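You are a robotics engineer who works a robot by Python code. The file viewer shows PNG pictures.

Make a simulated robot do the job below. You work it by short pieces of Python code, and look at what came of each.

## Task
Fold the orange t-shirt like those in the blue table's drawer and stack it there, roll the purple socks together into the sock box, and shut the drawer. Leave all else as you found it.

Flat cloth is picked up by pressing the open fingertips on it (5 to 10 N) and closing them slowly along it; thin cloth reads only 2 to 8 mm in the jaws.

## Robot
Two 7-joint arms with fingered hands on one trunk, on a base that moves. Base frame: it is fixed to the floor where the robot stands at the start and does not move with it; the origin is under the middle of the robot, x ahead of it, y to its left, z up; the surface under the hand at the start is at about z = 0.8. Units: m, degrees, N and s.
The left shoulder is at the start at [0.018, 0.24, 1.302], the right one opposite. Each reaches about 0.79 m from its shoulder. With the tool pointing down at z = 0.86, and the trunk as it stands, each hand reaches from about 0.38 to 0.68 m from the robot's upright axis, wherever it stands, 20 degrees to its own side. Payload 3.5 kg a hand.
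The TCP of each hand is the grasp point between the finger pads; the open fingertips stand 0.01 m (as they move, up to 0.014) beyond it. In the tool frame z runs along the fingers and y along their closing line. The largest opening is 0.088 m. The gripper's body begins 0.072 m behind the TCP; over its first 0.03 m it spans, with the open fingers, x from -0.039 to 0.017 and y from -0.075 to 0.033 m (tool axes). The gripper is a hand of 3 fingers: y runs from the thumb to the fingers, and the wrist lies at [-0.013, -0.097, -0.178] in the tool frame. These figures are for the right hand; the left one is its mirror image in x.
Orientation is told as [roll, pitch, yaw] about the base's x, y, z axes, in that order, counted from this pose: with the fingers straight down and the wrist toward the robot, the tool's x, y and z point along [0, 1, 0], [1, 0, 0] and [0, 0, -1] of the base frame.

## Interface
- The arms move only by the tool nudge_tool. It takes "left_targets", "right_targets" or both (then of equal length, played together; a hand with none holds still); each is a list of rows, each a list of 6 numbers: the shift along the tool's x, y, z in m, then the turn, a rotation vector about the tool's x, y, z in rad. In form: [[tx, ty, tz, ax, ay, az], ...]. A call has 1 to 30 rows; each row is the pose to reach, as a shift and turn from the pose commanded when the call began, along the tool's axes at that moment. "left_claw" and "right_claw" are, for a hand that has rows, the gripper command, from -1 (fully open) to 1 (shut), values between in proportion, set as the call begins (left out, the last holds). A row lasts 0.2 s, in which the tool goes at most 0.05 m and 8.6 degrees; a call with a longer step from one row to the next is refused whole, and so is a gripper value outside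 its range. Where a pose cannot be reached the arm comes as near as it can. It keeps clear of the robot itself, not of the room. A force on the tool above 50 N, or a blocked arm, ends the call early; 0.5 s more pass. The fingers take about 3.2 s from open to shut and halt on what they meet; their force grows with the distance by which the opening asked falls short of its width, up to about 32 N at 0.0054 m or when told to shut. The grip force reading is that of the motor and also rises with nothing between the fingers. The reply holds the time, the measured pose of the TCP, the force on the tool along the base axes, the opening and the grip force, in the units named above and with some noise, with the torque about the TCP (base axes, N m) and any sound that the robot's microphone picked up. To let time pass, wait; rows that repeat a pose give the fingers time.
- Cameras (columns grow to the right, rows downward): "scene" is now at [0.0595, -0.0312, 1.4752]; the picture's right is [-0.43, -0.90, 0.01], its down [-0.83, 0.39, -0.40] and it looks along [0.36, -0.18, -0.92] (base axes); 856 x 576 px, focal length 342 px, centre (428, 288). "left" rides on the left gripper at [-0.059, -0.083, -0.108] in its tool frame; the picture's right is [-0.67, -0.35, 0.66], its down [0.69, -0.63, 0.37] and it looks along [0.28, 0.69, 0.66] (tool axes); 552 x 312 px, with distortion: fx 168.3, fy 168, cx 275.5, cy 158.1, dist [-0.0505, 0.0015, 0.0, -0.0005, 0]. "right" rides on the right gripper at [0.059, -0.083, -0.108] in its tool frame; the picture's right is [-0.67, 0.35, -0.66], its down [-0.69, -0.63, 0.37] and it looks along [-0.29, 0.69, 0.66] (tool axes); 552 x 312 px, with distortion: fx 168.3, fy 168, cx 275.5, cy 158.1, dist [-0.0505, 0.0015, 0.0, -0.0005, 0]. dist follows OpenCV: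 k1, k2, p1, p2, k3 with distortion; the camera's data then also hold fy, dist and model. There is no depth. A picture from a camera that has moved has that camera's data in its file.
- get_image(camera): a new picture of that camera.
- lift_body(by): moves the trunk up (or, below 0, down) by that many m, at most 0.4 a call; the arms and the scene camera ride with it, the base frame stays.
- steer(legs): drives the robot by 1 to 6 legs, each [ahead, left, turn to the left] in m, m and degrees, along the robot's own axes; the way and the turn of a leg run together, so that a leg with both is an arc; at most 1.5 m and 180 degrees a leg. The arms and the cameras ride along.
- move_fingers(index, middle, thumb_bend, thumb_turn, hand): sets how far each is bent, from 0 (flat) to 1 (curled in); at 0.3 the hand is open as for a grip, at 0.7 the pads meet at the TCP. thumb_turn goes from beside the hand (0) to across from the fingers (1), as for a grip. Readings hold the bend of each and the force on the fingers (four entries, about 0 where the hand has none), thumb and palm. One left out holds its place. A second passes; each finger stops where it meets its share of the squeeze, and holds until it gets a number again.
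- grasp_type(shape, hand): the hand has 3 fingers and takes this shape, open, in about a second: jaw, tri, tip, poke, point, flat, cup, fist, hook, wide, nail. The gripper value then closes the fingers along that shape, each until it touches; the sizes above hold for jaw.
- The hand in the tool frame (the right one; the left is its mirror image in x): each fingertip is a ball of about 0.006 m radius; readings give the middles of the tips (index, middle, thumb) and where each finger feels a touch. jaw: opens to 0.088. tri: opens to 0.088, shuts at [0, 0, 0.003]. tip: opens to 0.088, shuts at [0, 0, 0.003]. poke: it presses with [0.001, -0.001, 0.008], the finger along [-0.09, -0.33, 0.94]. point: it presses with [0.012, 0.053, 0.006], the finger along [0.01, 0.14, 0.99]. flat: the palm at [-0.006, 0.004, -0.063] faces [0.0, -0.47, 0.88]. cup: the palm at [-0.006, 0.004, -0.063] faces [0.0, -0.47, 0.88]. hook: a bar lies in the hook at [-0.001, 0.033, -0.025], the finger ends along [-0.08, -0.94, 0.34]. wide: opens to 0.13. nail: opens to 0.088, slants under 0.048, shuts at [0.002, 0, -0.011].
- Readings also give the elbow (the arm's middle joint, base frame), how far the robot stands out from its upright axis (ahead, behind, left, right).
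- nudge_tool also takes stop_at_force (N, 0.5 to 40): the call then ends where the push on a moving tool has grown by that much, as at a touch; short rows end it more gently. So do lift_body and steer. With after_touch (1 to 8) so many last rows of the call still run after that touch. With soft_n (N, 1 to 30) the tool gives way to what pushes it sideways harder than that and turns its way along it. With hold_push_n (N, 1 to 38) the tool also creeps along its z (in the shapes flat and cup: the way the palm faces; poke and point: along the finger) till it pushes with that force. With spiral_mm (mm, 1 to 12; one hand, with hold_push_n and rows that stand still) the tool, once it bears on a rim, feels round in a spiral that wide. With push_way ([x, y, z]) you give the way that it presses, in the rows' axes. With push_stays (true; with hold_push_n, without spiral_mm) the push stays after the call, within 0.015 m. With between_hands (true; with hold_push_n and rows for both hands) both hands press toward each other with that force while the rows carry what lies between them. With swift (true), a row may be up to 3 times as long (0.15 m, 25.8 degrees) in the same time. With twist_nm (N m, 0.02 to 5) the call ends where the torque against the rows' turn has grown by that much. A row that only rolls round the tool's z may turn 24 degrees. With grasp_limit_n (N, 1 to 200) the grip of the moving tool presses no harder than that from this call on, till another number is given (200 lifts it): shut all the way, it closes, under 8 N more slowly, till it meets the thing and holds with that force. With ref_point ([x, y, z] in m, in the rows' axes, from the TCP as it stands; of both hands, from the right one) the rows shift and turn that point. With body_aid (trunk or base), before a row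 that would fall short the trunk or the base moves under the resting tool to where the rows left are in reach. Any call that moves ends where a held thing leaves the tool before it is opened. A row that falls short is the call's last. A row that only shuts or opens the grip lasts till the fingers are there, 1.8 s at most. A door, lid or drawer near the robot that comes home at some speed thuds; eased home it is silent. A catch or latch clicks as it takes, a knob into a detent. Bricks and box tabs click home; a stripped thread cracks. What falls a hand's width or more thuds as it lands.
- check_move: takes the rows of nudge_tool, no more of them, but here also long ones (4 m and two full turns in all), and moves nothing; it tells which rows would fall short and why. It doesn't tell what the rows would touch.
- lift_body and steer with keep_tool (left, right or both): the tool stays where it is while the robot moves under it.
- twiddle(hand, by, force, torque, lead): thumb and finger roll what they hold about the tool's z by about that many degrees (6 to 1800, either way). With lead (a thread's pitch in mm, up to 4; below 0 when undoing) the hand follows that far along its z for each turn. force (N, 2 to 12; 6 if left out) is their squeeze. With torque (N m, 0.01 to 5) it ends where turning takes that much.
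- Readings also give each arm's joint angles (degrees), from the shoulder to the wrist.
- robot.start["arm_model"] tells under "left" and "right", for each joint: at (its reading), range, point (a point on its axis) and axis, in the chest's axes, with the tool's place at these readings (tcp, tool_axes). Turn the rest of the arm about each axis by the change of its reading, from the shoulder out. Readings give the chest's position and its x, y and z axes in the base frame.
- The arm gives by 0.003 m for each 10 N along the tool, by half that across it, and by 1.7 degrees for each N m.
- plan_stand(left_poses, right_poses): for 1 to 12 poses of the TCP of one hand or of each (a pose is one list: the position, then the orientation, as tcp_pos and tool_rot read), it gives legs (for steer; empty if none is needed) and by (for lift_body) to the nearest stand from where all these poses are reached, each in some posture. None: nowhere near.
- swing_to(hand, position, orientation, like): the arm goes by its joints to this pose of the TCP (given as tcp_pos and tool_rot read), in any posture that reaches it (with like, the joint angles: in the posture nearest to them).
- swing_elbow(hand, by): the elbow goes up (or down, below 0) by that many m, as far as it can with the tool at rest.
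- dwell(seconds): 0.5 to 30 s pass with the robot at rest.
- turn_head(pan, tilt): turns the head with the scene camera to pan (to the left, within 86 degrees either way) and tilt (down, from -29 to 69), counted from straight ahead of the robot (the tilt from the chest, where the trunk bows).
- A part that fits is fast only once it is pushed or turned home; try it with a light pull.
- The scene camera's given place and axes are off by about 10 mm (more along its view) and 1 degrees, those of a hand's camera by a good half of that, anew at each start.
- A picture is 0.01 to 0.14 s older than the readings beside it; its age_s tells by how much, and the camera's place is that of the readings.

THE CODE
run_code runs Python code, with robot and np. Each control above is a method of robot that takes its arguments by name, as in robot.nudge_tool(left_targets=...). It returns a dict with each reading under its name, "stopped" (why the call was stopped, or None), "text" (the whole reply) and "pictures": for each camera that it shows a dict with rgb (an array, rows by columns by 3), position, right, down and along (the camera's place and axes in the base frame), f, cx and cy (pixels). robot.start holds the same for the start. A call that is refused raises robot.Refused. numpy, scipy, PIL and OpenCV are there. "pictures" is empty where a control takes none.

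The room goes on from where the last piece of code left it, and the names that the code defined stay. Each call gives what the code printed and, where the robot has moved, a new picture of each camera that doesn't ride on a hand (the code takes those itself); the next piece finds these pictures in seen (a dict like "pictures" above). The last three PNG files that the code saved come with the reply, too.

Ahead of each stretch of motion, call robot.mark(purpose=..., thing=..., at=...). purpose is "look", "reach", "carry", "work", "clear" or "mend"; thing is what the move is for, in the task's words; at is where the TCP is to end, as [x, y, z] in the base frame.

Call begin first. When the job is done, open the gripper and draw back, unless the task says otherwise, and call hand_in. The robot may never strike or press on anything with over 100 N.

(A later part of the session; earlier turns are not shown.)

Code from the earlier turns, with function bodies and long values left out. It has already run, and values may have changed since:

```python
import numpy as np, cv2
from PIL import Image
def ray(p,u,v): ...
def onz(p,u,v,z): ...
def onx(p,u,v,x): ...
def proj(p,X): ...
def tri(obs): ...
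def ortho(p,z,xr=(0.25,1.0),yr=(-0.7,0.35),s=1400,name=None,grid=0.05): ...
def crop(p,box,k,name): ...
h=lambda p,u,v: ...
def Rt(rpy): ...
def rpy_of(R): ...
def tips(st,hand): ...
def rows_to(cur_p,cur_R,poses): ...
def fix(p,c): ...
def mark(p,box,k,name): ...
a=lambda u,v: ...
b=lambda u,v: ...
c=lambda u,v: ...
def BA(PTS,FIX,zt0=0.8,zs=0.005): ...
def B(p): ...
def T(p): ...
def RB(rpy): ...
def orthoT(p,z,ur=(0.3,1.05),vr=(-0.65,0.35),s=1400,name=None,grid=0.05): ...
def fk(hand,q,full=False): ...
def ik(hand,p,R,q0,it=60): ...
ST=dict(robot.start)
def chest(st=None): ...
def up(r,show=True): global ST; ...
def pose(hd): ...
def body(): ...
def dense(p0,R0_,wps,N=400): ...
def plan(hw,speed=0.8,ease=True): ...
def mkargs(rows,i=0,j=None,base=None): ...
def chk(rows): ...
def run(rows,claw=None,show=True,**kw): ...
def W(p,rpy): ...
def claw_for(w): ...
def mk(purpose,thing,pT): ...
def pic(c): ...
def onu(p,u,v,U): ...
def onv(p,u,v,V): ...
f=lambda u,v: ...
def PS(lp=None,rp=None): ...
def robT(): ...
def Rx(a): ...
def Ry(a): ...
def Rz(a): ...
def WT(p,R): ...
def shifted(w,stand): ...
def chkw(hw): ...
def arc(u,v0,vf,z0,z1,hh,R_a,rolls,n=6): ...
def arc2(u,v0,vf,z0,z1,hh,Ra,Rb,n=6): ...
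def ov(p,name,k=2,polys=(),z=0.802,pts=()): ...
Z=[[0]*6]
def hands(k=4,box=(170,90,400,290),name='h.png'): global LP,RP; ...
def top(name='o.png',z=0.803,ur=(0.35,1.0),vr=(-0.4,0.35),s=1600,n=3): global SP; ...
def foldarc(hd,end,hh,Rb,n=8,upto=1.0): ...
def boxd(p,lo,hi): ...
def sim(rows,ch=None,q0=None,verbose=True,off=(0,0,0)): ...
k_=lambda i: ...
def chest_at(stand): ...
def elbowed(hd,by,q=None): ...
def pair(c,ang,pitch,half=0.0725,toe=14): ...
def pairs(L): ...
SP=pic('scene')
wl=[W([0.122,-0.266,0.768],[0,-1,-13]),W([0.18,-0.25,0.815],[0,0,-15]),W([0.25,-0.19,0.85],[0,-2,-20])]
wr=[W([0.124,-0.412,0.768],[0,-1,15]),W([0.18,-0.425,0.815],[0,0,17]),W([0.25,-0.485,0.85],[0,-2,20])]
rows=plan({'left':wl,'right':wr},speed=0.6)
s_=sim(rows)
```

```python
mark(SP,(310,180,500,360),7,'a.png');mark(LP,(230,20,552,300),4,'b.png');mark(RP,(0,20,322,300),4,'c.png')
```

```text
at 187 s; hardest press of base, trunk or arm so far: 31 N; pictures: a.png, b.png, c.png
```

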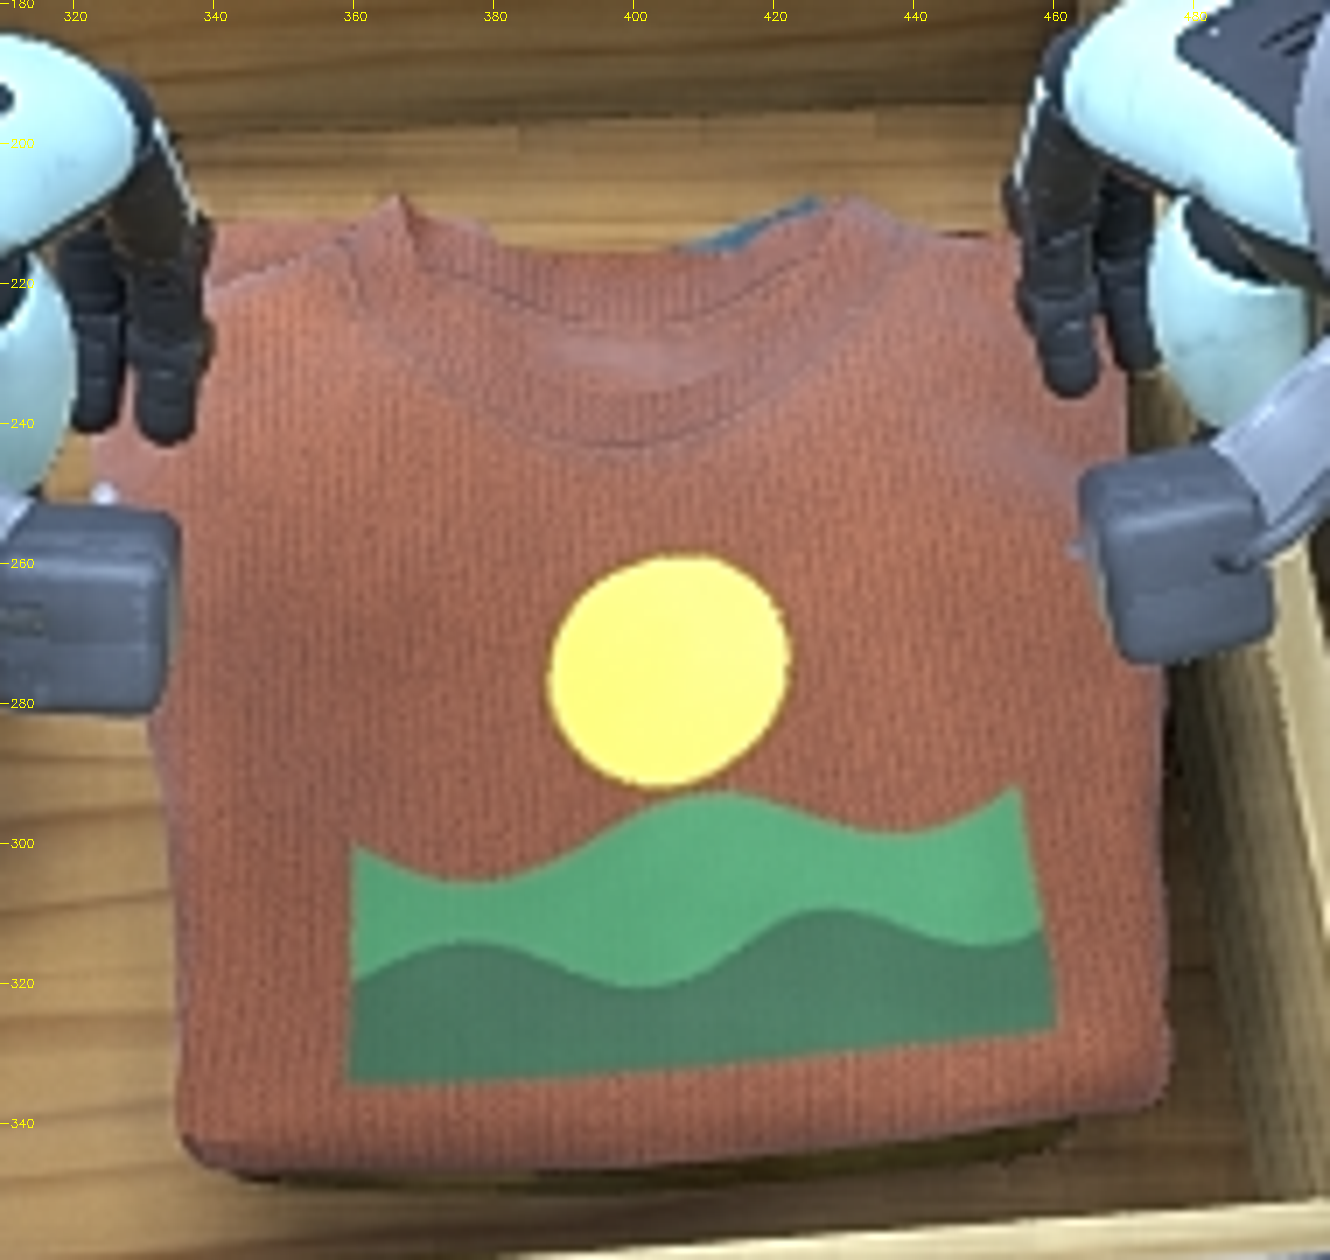

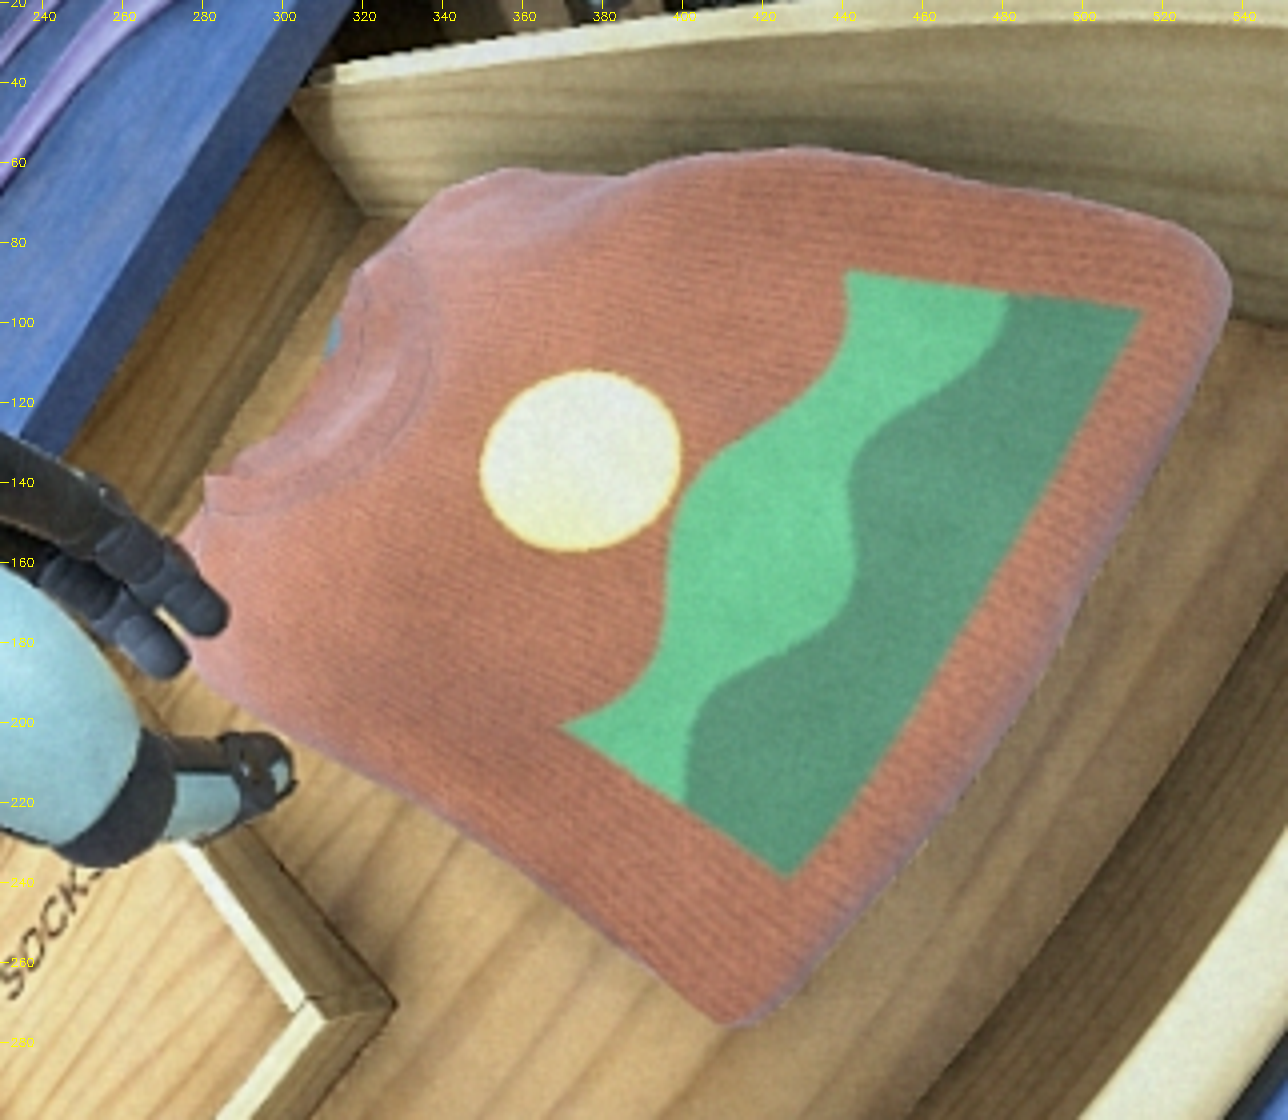

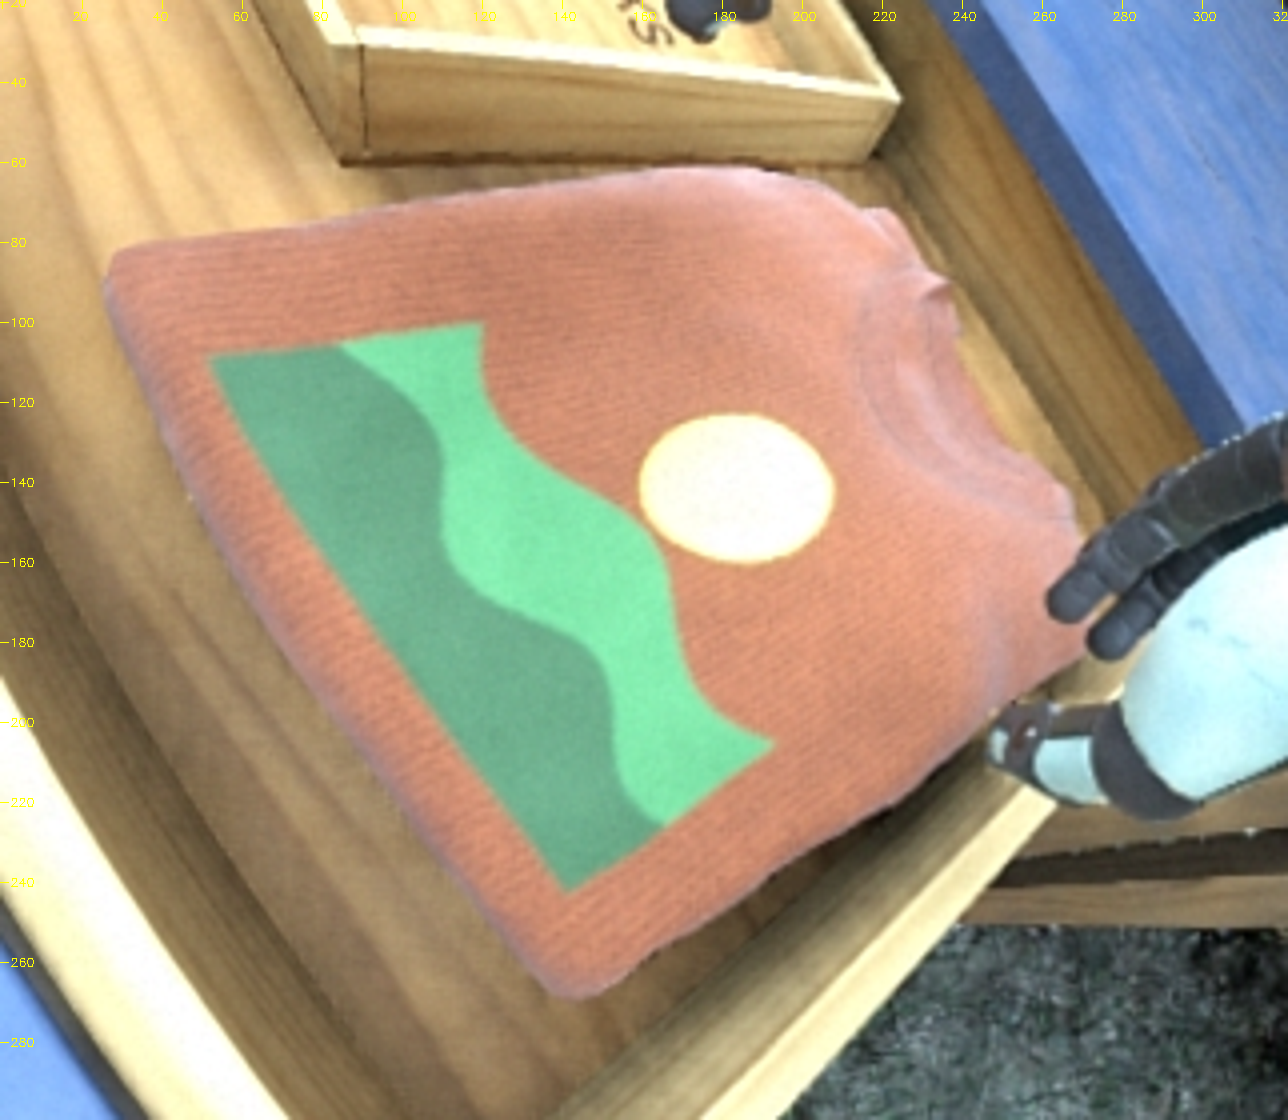

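```python
a=lambda u,v:(SP,310+u/7-.5,180+v/7-.5)
b=lambda u,v:(LP,230+u/4-.5,20+v/4-.5)
c=lambda u,v:(RP,u/4-.5,20+v/4-.5)
for n,o in dict(bl=[a(349,1082),b(788,878),c(208,356)],br=[a(1058,1027),b(1143,313),c(568,893)],tl=[a(353,843),b(557,725),c(483,323)],tr=[a(1020,783),b(845,269),c(776,742)],sun=[a(669,670),b(580,460),c(737,488)],colL=[a(400,195),b(206,476),c(948,280)],neck=[a(620,445),b(400,440),c(893,432)]).items():
    X,e=tri(o);print(n,T(X),e)
# edges: near-vertical ray gives v, the far camera's silhouette gives z
for q in ((240,705),(300,740),(400,790),(520,875)):
    print('left edge by left cam',[T(onz(*b(*q),z)).round(3) for z in (0.72,0.735)])
for q in ((740,167),(820,184),(600,178),(400,205)):
    print('left sil by right cam',[onv(*c(*q),V).round(3) for V in (-0.23,-0.245)])
for q in ((1075,660),(1010,705),(890,803),(760,880)):
    print('right edge by right cam',[T(onz(*c(*q),z)).round(3) for z in (0.72,0.735)])
for q in ((510,168),(620,175),(800,147),(1000,185)):
    print('right sil by left cam',[onv(*b(*q),V).round(3) for V in (-0.43,-0.445)])
```

```text
bl [ 0.1056 -0.2772  0.7399] [0.0014, 0.0011, 0.0019]
br [ 0.1081 -0.4137  0.7356] [0.0012, 0.0005, 0.0014]
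tl [ 0.1578 -0.2773  0.7368] [0.0012, 0.0009, 0.0012]
tr [ 0.1612 -0.412   0.7388] [0.0014, 0.0003, 0.0013]
sun [ 0.1913 -0.3429  0.7404] [0.0006, 0.0004, 0.0006]
colL [ 0.3273 -0.2855  0.7377] [0.0007, 0.0004, 0.0004]
neck [ 0.2666 -0.3356  0.7191] [0.0016, 0.0017, 0.0027]
left edge by left cam [array([ 0.256, -0.219,  0.72 ]), array([ 0.245, -0.223,  0.735])]
left edge by left cam [array([ 0.226, -0.225,  0.72 ]), array([ 0.217, -0.229,  0.735])]
left edge by left cam [array([ 0.188, -0.235,  0.72 ]), array([ 0.181, -0.239,  0.735])]
left edge by left cam [array([ 0.148, -0.24 ,  0.72 ]), array([ 0.145, -0.243,  0.735])]
left sil by right cam [array([ 0.26, -0.23,  0.74]), array([ 0.245, -0.245,  0.756])]
left sil by right cam [array([ 0.298, -0.23 ,  0.731]), array([ 0.281, -0.245,  0.749])]
left sil by right cam [array([ 0.212, -0.23 ,  0.734]), array([ 0.202, -0.245,  0.751])]
left sil by right cam [array([ 0.16 , -0.23 ,  0.726]), array([ 0.155, -0.245,  0.743])]
right edge by right cam [array([ 0.285, -0.454,  0.72 ]), array([ 0.271, -0.451,  0.735])]
right edge by right cam [array([ 0.245, -0.45 ,  0.72 ]), array([ 0.234, -0.447,  0.735])]
right edge by right cam [array([ 0.186, -0.448,  0.72 ]), array([ 0.18 , -0.445,  0.735])]
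right edge by right cam [array([ 0.145, -0.44 ,  0.72 ]), array([ 0.141, -0.438,  0.735])]
right sil by left cam [array([ 0.266, -0.43 ,  0.75 ]), array([ 0.282, -0.445,  0.733])]
right sil by left cam [array([ 0.227, -0.43 ,  0.748]), array([ 0.24 , -0.445,  0.73 ])]
right sil by left cam [array([ 0.179, -0.43 ,  0.759]), array([ 0.186, -0.445,  0.743])]
right sil by left cam [array([ 0.14, -0.43,  0.75]), array([ 0.143, -0.445,  0.733])]
at 187 s; hardest press of base, trunk or arm so far: 31 N; pictures: none, as the robot has not moved
```

```python
import inspect
top('o1.png',z=0.735,ur=(0.0,0.42),vr=(-0.55,0.2),s=1500)
Image.fromarray(SP['rgb']).resize((1712,1152),Image.BICUBIC).save('s.png')
top('o2.png',z=0.803,ur=(0.35,1.05),vr=(-0.75,-0.05),s=1400)
body()
```

```text
trunk travel left (down, up) [-0.098, 0.356]
robot x, y, heading [-0.3531, -0.2935, -5.8]
stands out [0.57, 0.25, 0.47, 0.49]
chest position [-0.2837, -0.2988, 1.0069]
chest axes [[0.9389, -0.0945, -0.3309], [0.1001, 0.995, -0.0001], [0.3293, -0.033, 0.9437]]
head pan, tilt [-5.0, 42.1]
at 187 s; hardest press of base, trunk or arm so far: 31 N; pictures: o1.png, s.png, o2.png
```

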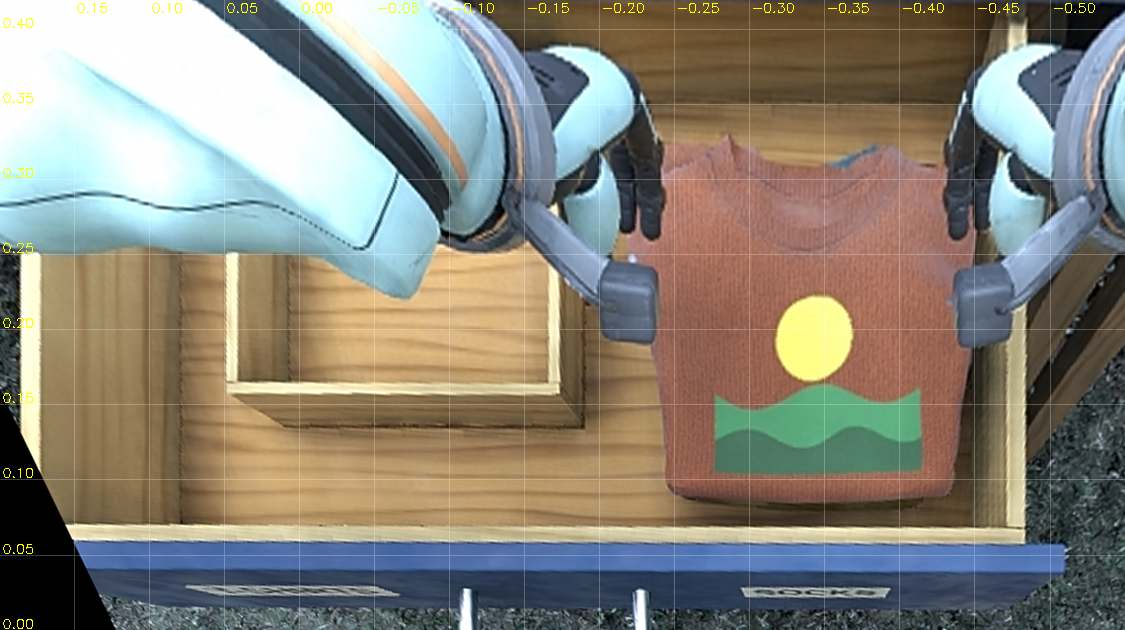

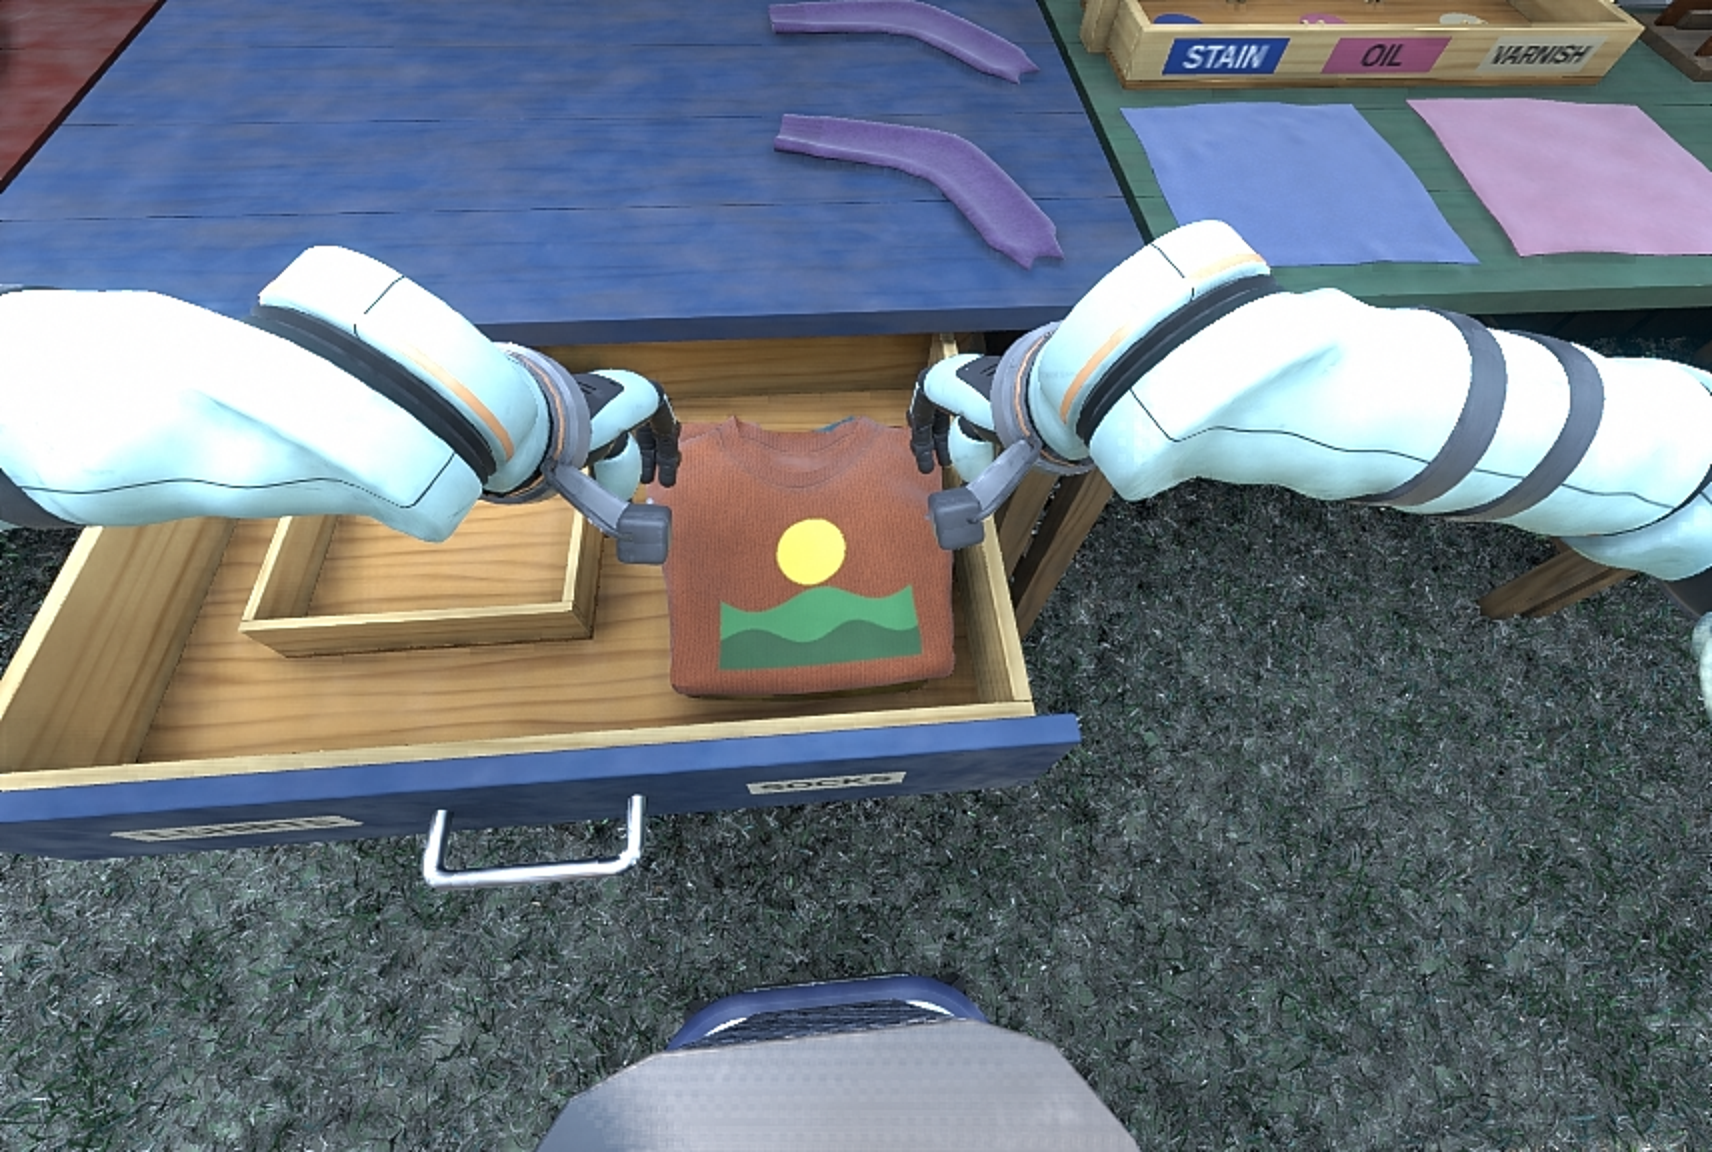

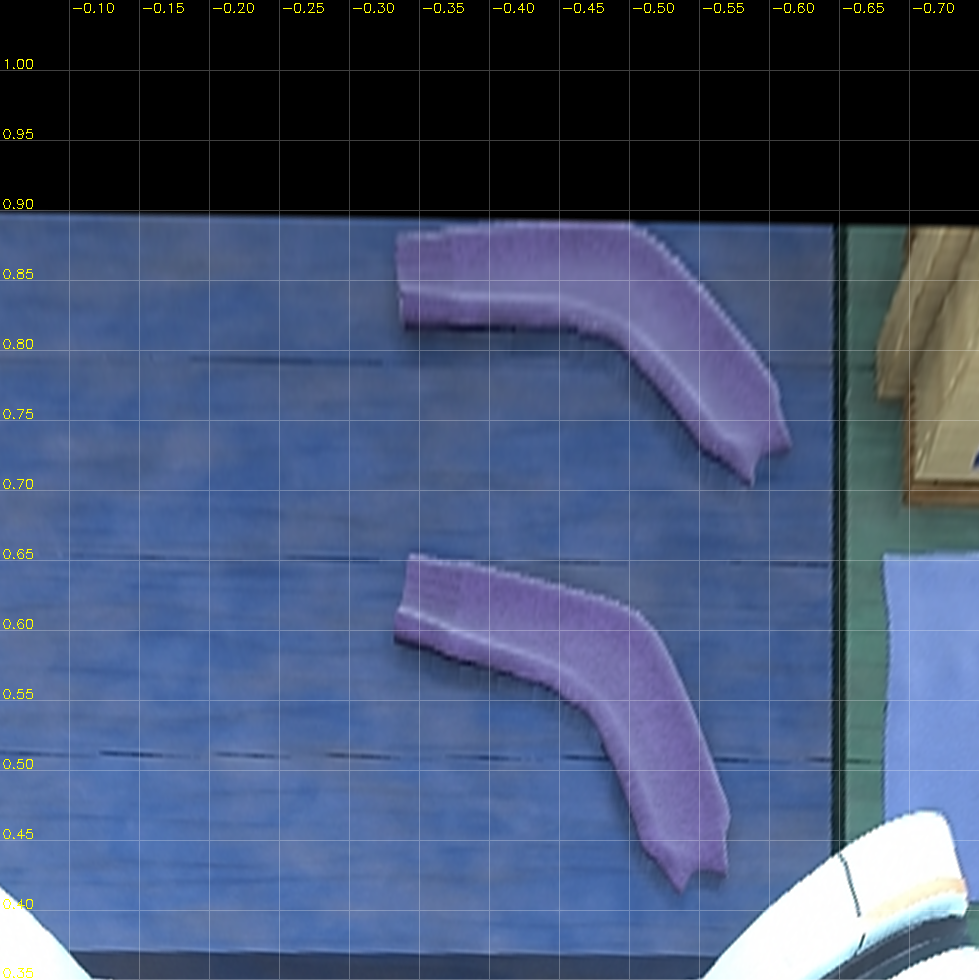

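```python
hands(2,(60,0,500,312))
print(ST['left_fingertips'],ST['right_fingertips'])
```

```text
[[-0.0044, 0.0183, 0.0042], [0.0094, 0.0176, 0.0029], [-0.0002, -0.0189, 0.0027]] [[0.0049, 0.0178, 0.0035], [-0.0091, 0.018, 0.0029], [0.0004, -0.0177, 0.0023]]
at 187 s; hardest press of base, trunk or arm so far: 31 N; pictures: h.png
```

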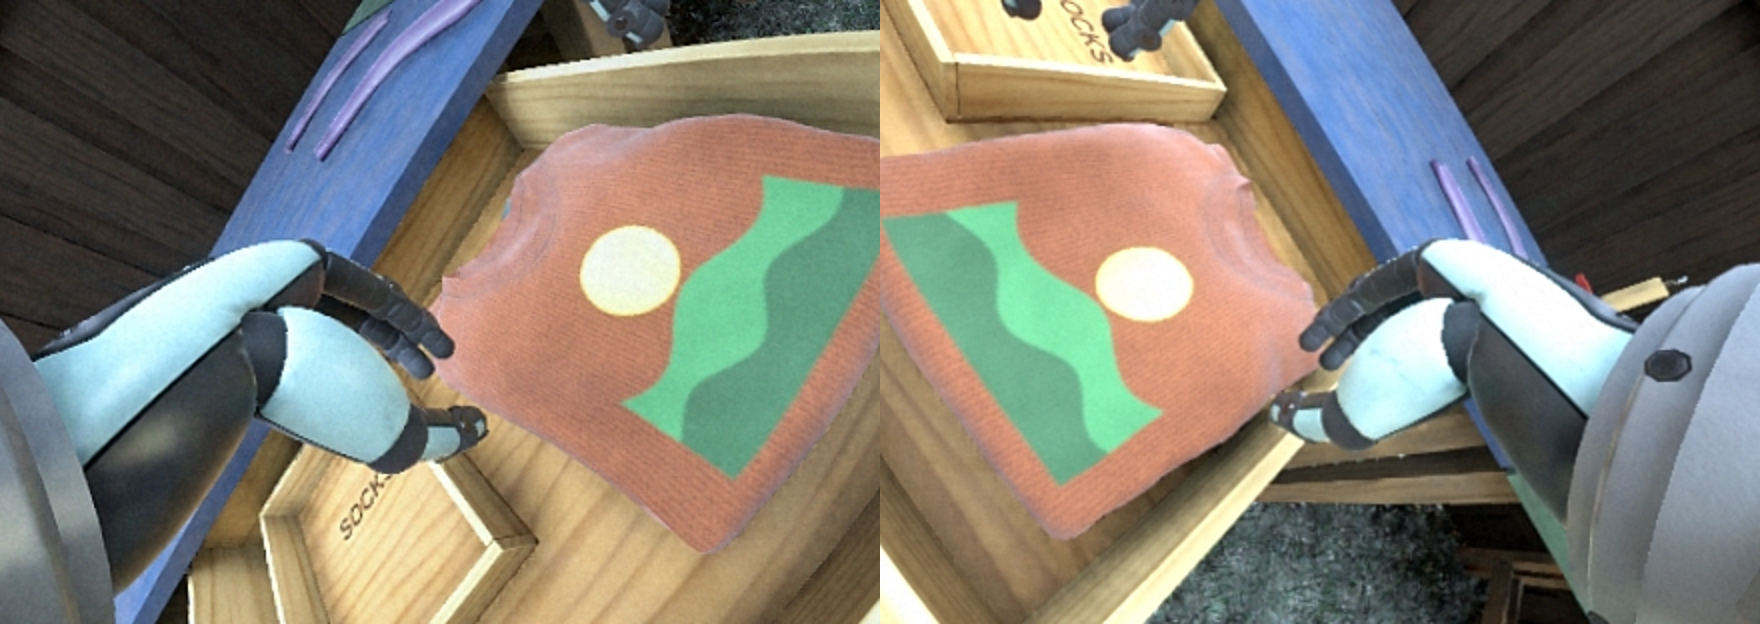

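```python
for j in robot.start['arm_model']['right']['joints'] if isinstance(robot.start['arm_model']['right'],dict) and 'joints' in robot.start['arm_model']['right'] else [robot.start['arm_model']['right']]:
    print(j)
print(ST['left_joint angles'],ST['right_joint angles'])
print('far sock both ends:',PS([([0.85,-0.355,0.815],[0,0,-90])],[([0.735,-0.585,0.815],[0,0,40])]))
print('both socks:',PS([([0.85,-0.355,0.815],[0,0,-90]),([0.62,-0.355,0.82],[0,0,-102])],[([0.735,-0.585,0.815],[0,0,40]),([0.445,-0.545,0.82],[0,0,22])]))
```

```text
{'at': [5.35, 69.58, -37.19, 102.96, 41.07, -41.54, 59.32], 'range': [[-66.0, 170.0], [-23.0, 147.0], [-147.0, 147.0], [2.0, 144.0], [-164.0, 164.0], [-164.0, 164.0], [-172.0, 172.0]], 'point': [[0.0389, -0.1707, 0.0015], [0.0407, -0.2381, 0.0017], [0.0459, -0.3228, -0.0295], [0.0822, -0.5135, -0.1164], [0.1628, -0.4985, -0.1662], [0.3191, -0.4136, -0.2446], [0.3529, -0.4137, -0.2879]], 'axis': [[-0.0003, -0.9548, 0.2972], [-0.9956, -0.0277, -0.0898], [0.0571, -0.937, -0.3447], [0.5423, -0.2607, 0.7987], [0.8041, 0.4367, -0.4034], [0.8948, -0.4416, 0.0657], [0.6153, -0.003, -0.7883]], 'slides': [False, False, False, False, False, False, False], 'tcp': [0.4189, -0.4016, -0.4208], 'tool_axes': [[-0.0001, 1.0, -0.0038], [0.9999, 0.0001, 0.017], [0.017, -0.0038, -0.9998]]}
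[97.5, 61.9, -73.0, 128.3, 80.7, -90.5, 104.8] [78.8, 58.7, -51.3, 129.2, 83.2, -103.8, 98.1]
far sock both ends: legs: None by: None
both socks: legs: None by: None
at 187 s; hardest press of base, trunk or arm so far: 31 N; pictures: scene
```

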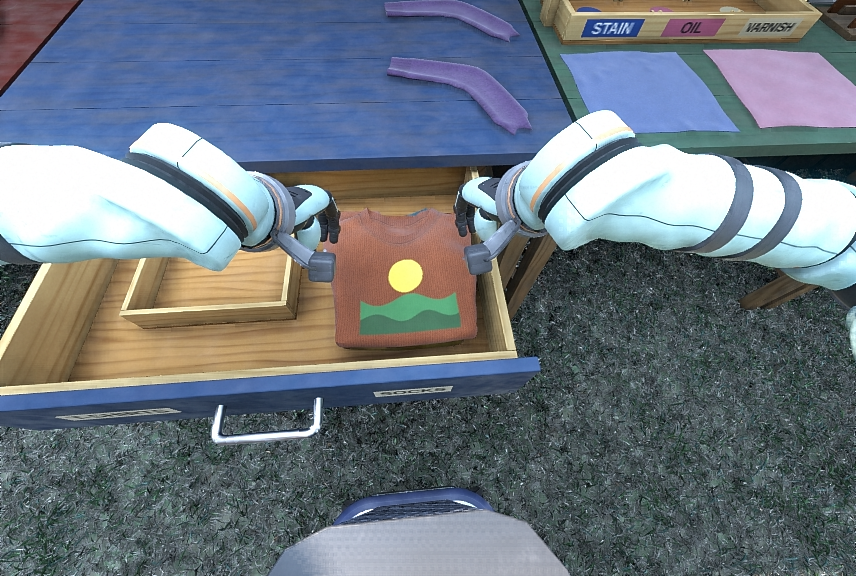

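```python
import time
def chestT(stand,ahead=0.069,z=1.007,bow=19.3):
    u,v,h=stand;Rh=Rz(h);return np.array([u,v,0])+Rh@[ahead,0,z],Rh@Ry(bow)
def clearT(hd,q,cp,cR,p,R,d=0.0):
    pts=fk(hd,q,True)[2];sh,el,w1,w2=[cp+cR@pts[k] for k in (1,3,5,6)]
    cam=p+R@np.array([0.059 if hd=='right' else -0.059,-0.083,-0.108]);cl=(9,'')
    for nm,x,rad in (('elbow',el,0.065),('upper',(sh+el)/2,0.06),('fore',(el+w1)/2,0.05),('wrist',w1,0.05),('w2',w2,0.045),('cam',cam,0.025)):
        dd=boxd(x,[0.373,-3,0.77],[1.1,3,0.80])-rad
        if dd<cl[0]: cl=(round(dd,3),nm)
    return cl,el
def track(hd,poses,stand,q0,**kw):
    cp,cR=chestT(stand,**kw);q=np.array(q0,float);out=[]
    for p,rpy in poses:
        R=Rt(rpy) if np.ndim(rpy)==1 else rpy;p=np.array(p,float)
        q,e,ea=ik(hd,cR.T@(p-cp),cR.T@R,q,80);cl,el=clearT(hd,q,cp,cR,p,R)
        out.append((q.copy(),e+ea*0.004,cl,el))
    return out
qR=ST['right_joint angles'];qL=ST['left_joint angles']
def prange(hd,p,yaw,stand,q0,**kw):
    # start at pitch 0, sweep to both sides
    pre=[(p,[0,0,y]) for y in np.linspace(17 if hd=='right' else -16,yaw,6)]
    o=track(hd,pre,stand,q0,**kw);q=o[-1][0]
    if o[-1][1]>0.003: return None
    res=[]
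    for sg in (-1,1):
        ps=np.arange(0,121,5)*sg;o=track(hd,[(p,[0,a,yaw]) for a in ps],stand,q,**kw);best=0
        for a,x in zip(ps,o):
            if x[1]>0.003 or x[2][0]<0.005: break
            best=a
        res.append(int(best))
    return res
t0=time.time()
for stand in [(0.13,-0.35,0),(0.0,-0.35,0),(0.0,-0.2,0),(0.05,-0.15,-25),(0.1,-0.1,-40),(0.12,-0.25,-20)]:
    print(stand,[prange('right',p,y,stand,qR) for p,y in (([0.46,-0.54,0.825],22),([0.53,-0.51,0.83],22),([0.58,-0.49,0.83],50),([0.60,-0.42,0.84],78))])
print(time.time()-t0)
```

```text
(0.13, -0.35, 0) [None, None, [0, 0], [-15, 75]]
(0.0, -0.35, 0) [[0, 65], [-50, 65], [-45, 70], [-20, 70]]
(0.0, -0.2, 0) [[-40, 75], [-50, 65], [-50, 80], [-50, 110]]
(0.05, -0.15, -25) [[-65, 70], [-50, 70], [-50, 60], [-55, 75]]
(0.1, -0.1, -40) [[-65, 75], [-50, 60], [-50, 50], [-50, 70]]
(0.12, -0.25, -20) [None, [-25, 65], [-40, 75], [-15, 90]]
6.125603914260864
at 187 s; hardest press of base, trunk or arm so far: 31 N; pictures: none, as the robot has not moved
```

```python
def show(o): 
    return 'err %.3f clear %s q %s elbow %s'%(max(x[1] for x in o),min(x[2] for x in o),o[-1][0].round(0),o[-1][3].round(2))
def interp(ws,n=5):
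    out=[ws[0]]
    for a,b in zip(ws[:-1],ws[1:]):
        for s in np.linspace(0,1,n+1)[1:]: out.append((np.array(a[0])*(1-s)+np.array(b[0])*s,np.array(a[1])*(1-s)+np.array(b[1])*s))
    return out
for stand in [(0.13,-0.42,0),(0.15,-0.42,0),(0.15,-0.48,0),(0.15,-0.42,-10),(0.13,-0.38,-15)]:
    print(stand)
    for yaw in (-90,-75):
        a=([stand[0]+0.55,stand[1]+0.1,0.9],[0,0,-16])
        o=track('left',interp([a,([0.85,-0.355,0.9],[0,0,yaw]),([0.85,-0.355,0.815],[0,0,yaw])]),stand,qL);print('  L',yaw,show(o[-3:]))
        o=track('left',interp([([0.85,-0.355,0.9],[0,0,yaw]),([0.62,-0.355,0.9],[0,0,yaw-12]),([0.62,-0.355,0.82],[0,0,yaw-12])]),stand,o[-1][0]);print('   ->',show(o[-6:]))
    a=([stand[0]+0.55,stand[1]-0.1,0.9],[0,0,17])
    o=track('right',interp([a,([0.735,-0.587,0.9],[0,0,40]),([0.735,-0.587,0.815],[0,0,40])]),stand,qR);print('  R',show(o[-3:]))
    o=track('right',interp([([0.735,-0.587,0.9],[0,0,40]),([0.445,-0.545,0.9],[0,0,25]),([0.445,-0.545,0.82],[0,0,25])]),stand,o[-1][0]);print('   ->',show(o[-6:]))
```

```text
(0.13, -0.42, 0)
  L -90 err 0.017 clear (np.float64(0.098), 'cam') q [107.  24. -80.  17. 160. -92. -52.] elbow [ 0.56 -0.21  1.  ]
   -> err 0.000 clear (np.float64(0.103), 'cam') q [102.  62. -79. 106. 136. -63. -29.] elbow [ 0.51 -0.02  1.04]
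  L -75 err 0.000 clear (np.float64(0.098), 'cam') q [100.  28. -53.  32. 125. -85. -31.] elbow [ 0.56 -0.17  0.98]
   -> err 0.000 clear (np.float64(0.089), 'elbow') q [ 81.  58. -52. 112. 116. -76.   2.] elbow [ 0.5  -0.    0.95]
  R err 0.000 clear (np.float64(0.051), 'elbow') q [ 68.  58. -34. 103.  93. -84.  34.] elbow [ 0.47 -0.85  0.92]
   -> err 0.141 clear (np.float64(-0.04), 'elbow') q [  60.   35.  -26.  141.  140. -161.  139.] elbow [ 0.48 -0.77  0.82]
(0.15, -0.42, 0)
  L -90 err 0.000 clear (np.float64(0.098), 'cam') q [102.  25. -53.  25. 134. -97. -43.] elbow [ 0.58 -0.19  0.99]
   -> err 0.000 clear (np.float64(0.078), 'elbow') q [ 80.  55. -50. 111. 126. -84. -11.] elbow [ 0.52 -0.01  0.94]
  L -75 err 0.000 clear (np.float64(0.098), 'cam') q [ 96.  34. -54.  47. 123. -83. -24.] elbow [ 0.58 -0.14  0.97]
   -> err 0.000 clear (np.float64(0.093), 'elbow') q [ 81.  60. -53. 117. 115. -74.   4.] elbow [0.51 0.   0.96]
  R err 0.000 clear (np.float64(0.052), 'elbow') q [ 66.  61. -34. 108.  93. -84.  37.] elbow [ 0.48 -0.86  0.92]
   -> err 0.161 clear (np.float64(-0.022), 'elbow') q [  65.   35.  -32.  141.  146. -161.  148.] elbow [ 0.51 -0.76  0.84]
(0.15, -0.48, 0)
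  L -90 err 0.000 clear (np.float64(0.098), 'cam') q [  98.   33.  -53.   31.  137. -100.  -44.] elbow [ 0.58 -0.2   0.98]
   -> err 0.000 clear (np.float64(0.09), 'elbow') q [ 75.  65. -47. 112. 133. -85. -19.] elbow [ 0.49 -0.03  0.96]
  L -75 err 0.000 clear (np.float64(0.098), 'cam') q [ 93.  41. -53.  50. 127. -85. -27.] elbow [ 0.57 -0.16  0.97]
   -> err 0.000 clear (np.float64(0.103), 'cam') q [ 75.  70. -49. 119. 122. -73.  -6.] elbow [ 0.48 -0.01  0.97]
  R err 0.000 clear (np.float64(0.048), 'elbow') q [ 72.  53. -39. 107.  88. -87.  46.] elbow [ 0.51 -0.89  0.91]
   -> err 0.121 clear (np.float64(0.077), 'elbow') q [  93.   27.  -64.  141.  132. -161.  169.] elbow [ 0.58 -0.73  0.94]
(0.15, -0.42, -10)
  L -90 err 0.000 clear (np.float64(0.098), 'cam') q [ 90.  50. -55.  56. 136. -89. -33.] elbow [ 0.61 -0.12  0.98]
   -> err 0.000 clear (np.float64(0.103), 'cam') q [ 76.  76. -52. 121. 128. -71. -15.] elbow [0.54 0.   0.99]
  L -75 err 0.000 clear (np.float64(0.098), 'cam') q [ 88.  56. -56.  68. 125. -76. -18.] elbow [ 0.6  -0.1   0.98]
   -> err 0.000 clear (np.float64(0.103), 'cam') q [ 77.  80. -54. 127. 115. -62.   2.] elbow [0.53 0.01 1.  ]
  R err 0.000 clear (np.float64(0.039), 'elbow') q [ 76.  44. -39.  97.  91. -87.  33.] elbow [ 0.47 -0.84  0.9 ]
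   -> err 0.138 clear (np.float64(-0.017), 'elbow') q [  70.   30.  -40.  141.  126. -161.  130.] elbow [ 0.47 -0.79  0.85]
(0.13, -0.38, -15)
  L -90 err 0.000 clear (np.float64(0.098), 'cam') q [ 91.  52. -57.  54. 137. -87. -34.] elbow [ 0.61 -0.12  0.98]
   -> err 0.000 clear (np.float64(0.103), 'cam') q [ 78.  77. -55. 120. 126. -67. -14.] elbow [0.55 0.01 1.  ]
  L -75 err 0.000 clear (np.float64(0.098), 'cam') q [ 88.  57. -58.  66. 125. -74. -18.] elbow [ 0.6  -0.09  0.98]
   -> err 0.000 clear (np.float64(0.103), 'cam') q [ 79.  81. -58. 126. 113. -59.   5.] elbow [0.54 0.02 1.01]
  R err 0.000 clear (np.float64(0.042), 'elbow') q [ 80.  37. -38.  84.  93. -87.  21.] elbow [ 0.43 -0.8   0.91]
   -> err 0.095 clear (np.float64(-0.063), 'elbow') q [  57.   27.  -26.  141.  121. -161.  108.] elbow [ 0.37 -0.77  0.79]
at 187 s; hardest press of base, trunk or arm so far: 31 N; pictures: none, as the robot has not moved
```

```python
wl=[W([0.235,-0.205,0.79],[0,0,-5]),W([0.250,-0.197,0.75],[0,0,0]),W([0.250,-0.197,0.719],[0,0,0])]
rows=plan({'left':wl},0.7);print(chk(rows));s=sim(rows);print(s['ok'])
st=(-0.321,-0.332,0)
for v,yaw in ((-0.30,-77),(-0.34,-80),(-0.36,-90),(-0.40,-90)):
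    o=track('left',interp([([0.25,-0.225,0.80],[0,0,0]),([0.10,v+0.02,0.83],[0,0,yaw*0.7]),([0.012,v,0.80],[0,0,yaw]),([0.012,v,0.745],[0,0,yaw])]),st,s['left'])
    print(v,yaw,show(o))
    o=track('left',interp([([0.012,v,0.745],[0,0,yaw]),([0.33,v,0.745],[0,0,yaw])]),st,o[-1][0]);print('   ',show(o))
for stand in [(0.0,-0.28,-13),(-0.03,-0.26,-13),(0.0,-0.22,-13)]:
    print(stand,[prange('right',p,y,stand,qR) for p,y in (([0.46,-0.54,0.825],22),([0.53,-0.51,0.83],22),([0.58,-0.49,0.83],50),([0.60,-0.42,0.84],78))])
    a=([stand[0]+0.55,stand[1]+0.0,0.9],[0,0,-29])
    o=track('left',interp([a,([0.62,-0.355,0.9],[0,0,-102]),([0.62,-0.355,0.82],[0,0,-102])]),stand,qL);print('  L',show(o[-3:]))
```

```text
check 6 rows: every row is in reach
True
left worst [0.    0.002 3.   ] clear (np.float64(0.03), 5, 'cam') q [ 86.  58. -78. 113.  64. -85. 110.] elbow [0.06 0.08 0.96]
True
-0.3 -77 err 0.020 clear (np.float64(0.185), 'w2') q [  26.   -1.  -21.  141.  102. -161.   45.] elbow [-0.15 -0.12  0.7 ]
    err 0.003 clear (np.float64(0.046), 'w2') q [  74.   -3.   19.   63.   65. -121.  -20.] elbow [ 0.05 -0.17  0.84]
-0.34 -80 err 0.000 clear (np.float64(0.185), 'w2') q [ 65.  41. -58. 138.  78. -88.  46.] elbow [0.03 0.03 0.84]
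    err 0.000 clear (np.float64(0.044), 'w2') q [ 85.  25. -46.  57. 106. -80. -19.] elbow [ 0.09 -0.07  0.91]
-0.36 -90 err 0.000 clear (np.float64(0.185), 'w2') q [ 84.  44. -75. 133.  78. -66.  37.] elbow [0.08 0.02 0.92]
    err 0.000 clear (np.float64(0.04), 'w2') q [ 95.  23. -64.  45. 128. -76. -37.] elbow [ 0.11 -0.1   0.95]
-0.4 -90 err 0.000 clear (np.float64(0.185), 'w2') q [ 86.  36. -75. 128.  77. -68.  41.] elbow [ 0.09 -0.02  0.92]
    err 0.000 clear (np.float64(0.04), 'w2') q [ 98.  15. -62.  35. 126. -76. -38.] elbow [ 0.1  -0.15  0.95]
(0.0, -0.28, -13) [[-65, 65], [-50, 65], [-45, 60], [-45, 55]]
  L err 0.000 clear (np.float64(0.1), 'elbow') q [ 91.  45. -55.  73. 129. -85. -22.] elbow [ 0.48 -0.04  0.96]
(-0.03, -0.26, -13) [[-65, 65], [-50, 60], [-50, 45], [-50, 40]]
  L err 0.000 clear (np.float64(0.103), 'cam') q [ 94.  37. -55.  58. 130. -88. -27.] elbow [ 0.45 -0.06  0.97]
(0.0, -0.22, -13) [[-65, 70], [-50, 65], [-50, 60], [-50, 70]]
  L err 0.000 clear (np.float64(0.101), 'elbow') q [ 95.  34. -56.  63. 126. -84. -22.] elbow [ 0.48 -0.04  0.97]
at 187 s; hardest press of base, trunk or arm so far: 31 N; pictures: scene
```

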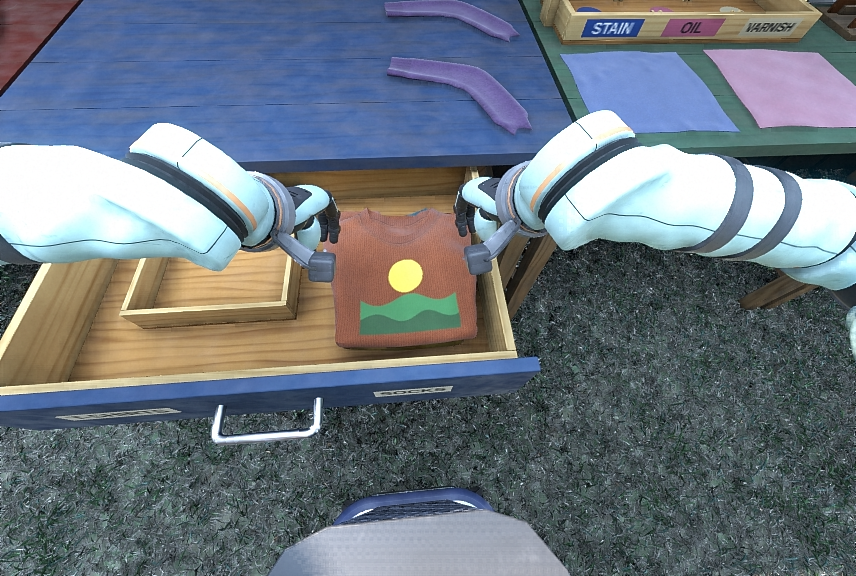

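```python
mk('reach','orange t-shirt',[0.250,-0.197,0.719])
r=run(rows,claw={'left':claw_for(0.04)})
hands(2,(60,0,500,312))
if not r['stopped']:
    rows=plan({'left':[W([0.250,-0.233,0.719],[0,0,0])]},0.2)
    if chk(rows) and sim(rows)['ok']:
        mk('work','orange t-shirt',[0.250,-0.233,0.719])
        r=run(rows,stop_at_force=8)
        hands(2,(60,0,500,312),'h2.png')
        top('o1.png',z=0.735,ur=(0.0,0.42),vr=(-0.55,0.0),s=1800)
```

```text
t 188.2 stopped: None
  left T [ 0.25   -0.1964  0.7188] [-0.2  0.2  0.3] F [-0.1, -3.2, 1.1] w 0.0386 gf 0.1 q [85.0, 58.2, -76.7, 113.6, 64.4, -85.7, 109.9] elb [0.05 0.08 0.96]
  right T [ 0.1895 -0.4301  0.8214] [-0.2 -0.2 17. ] F [-0.8, 0.0, 1.2] w 0.0231 gf 0.1 q [78.8, 58.7, -51.3, 129.3, 83.1, -103.9, 98.2] elb [ 0.04 -0.75  0.95]
  * left joints allow a turn about the tool's z of: [300.0, -50.0]
  * hardest press of base, trunk or arm so far: 31 N
  * stops so far: 1
check 5 rows: every row is in reach
left worst [0.    0.028 2.   ] clear (np.float64(0.03), 4, 'cam') q [ 87.  51. -77. 111.  66. -90. 114.] elbow [0.07 0.05 0.95]
t 190.2 stopped: None
  left T [ 0.2498 -0.2338  0.7196] [ 0.2 -0.1 -0.1] F [3.1, 1.6, 0.7] w 0.0393 gf 0.1 q [87.7, 51.9, -78.0, 111.1, 65.7, -89.9, 114.0] elb [0.07 0.05 0.96]
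  right T [ 0.1895 -0.4302  0.8212] [-0.2 -0.2 17. ] F [-0.8, -0.1, 1.3] w 0.0231 gf 0.0 q [78.7, 58.6, -51.4, 129.2, 83.0, -103.9, 98.2] elb [ 0.04 -0.75  0.95]
  * left joints allow a turn about the tool's z of: [300.0, -50.0]
  * hardest press of base, trunk or arm so far: 31 N
  * stops so far: 1
at 190 s; hardest press of base, trunk or arm so far: 31 N; pictures: scene, h.png, h2.png, o1.png
```

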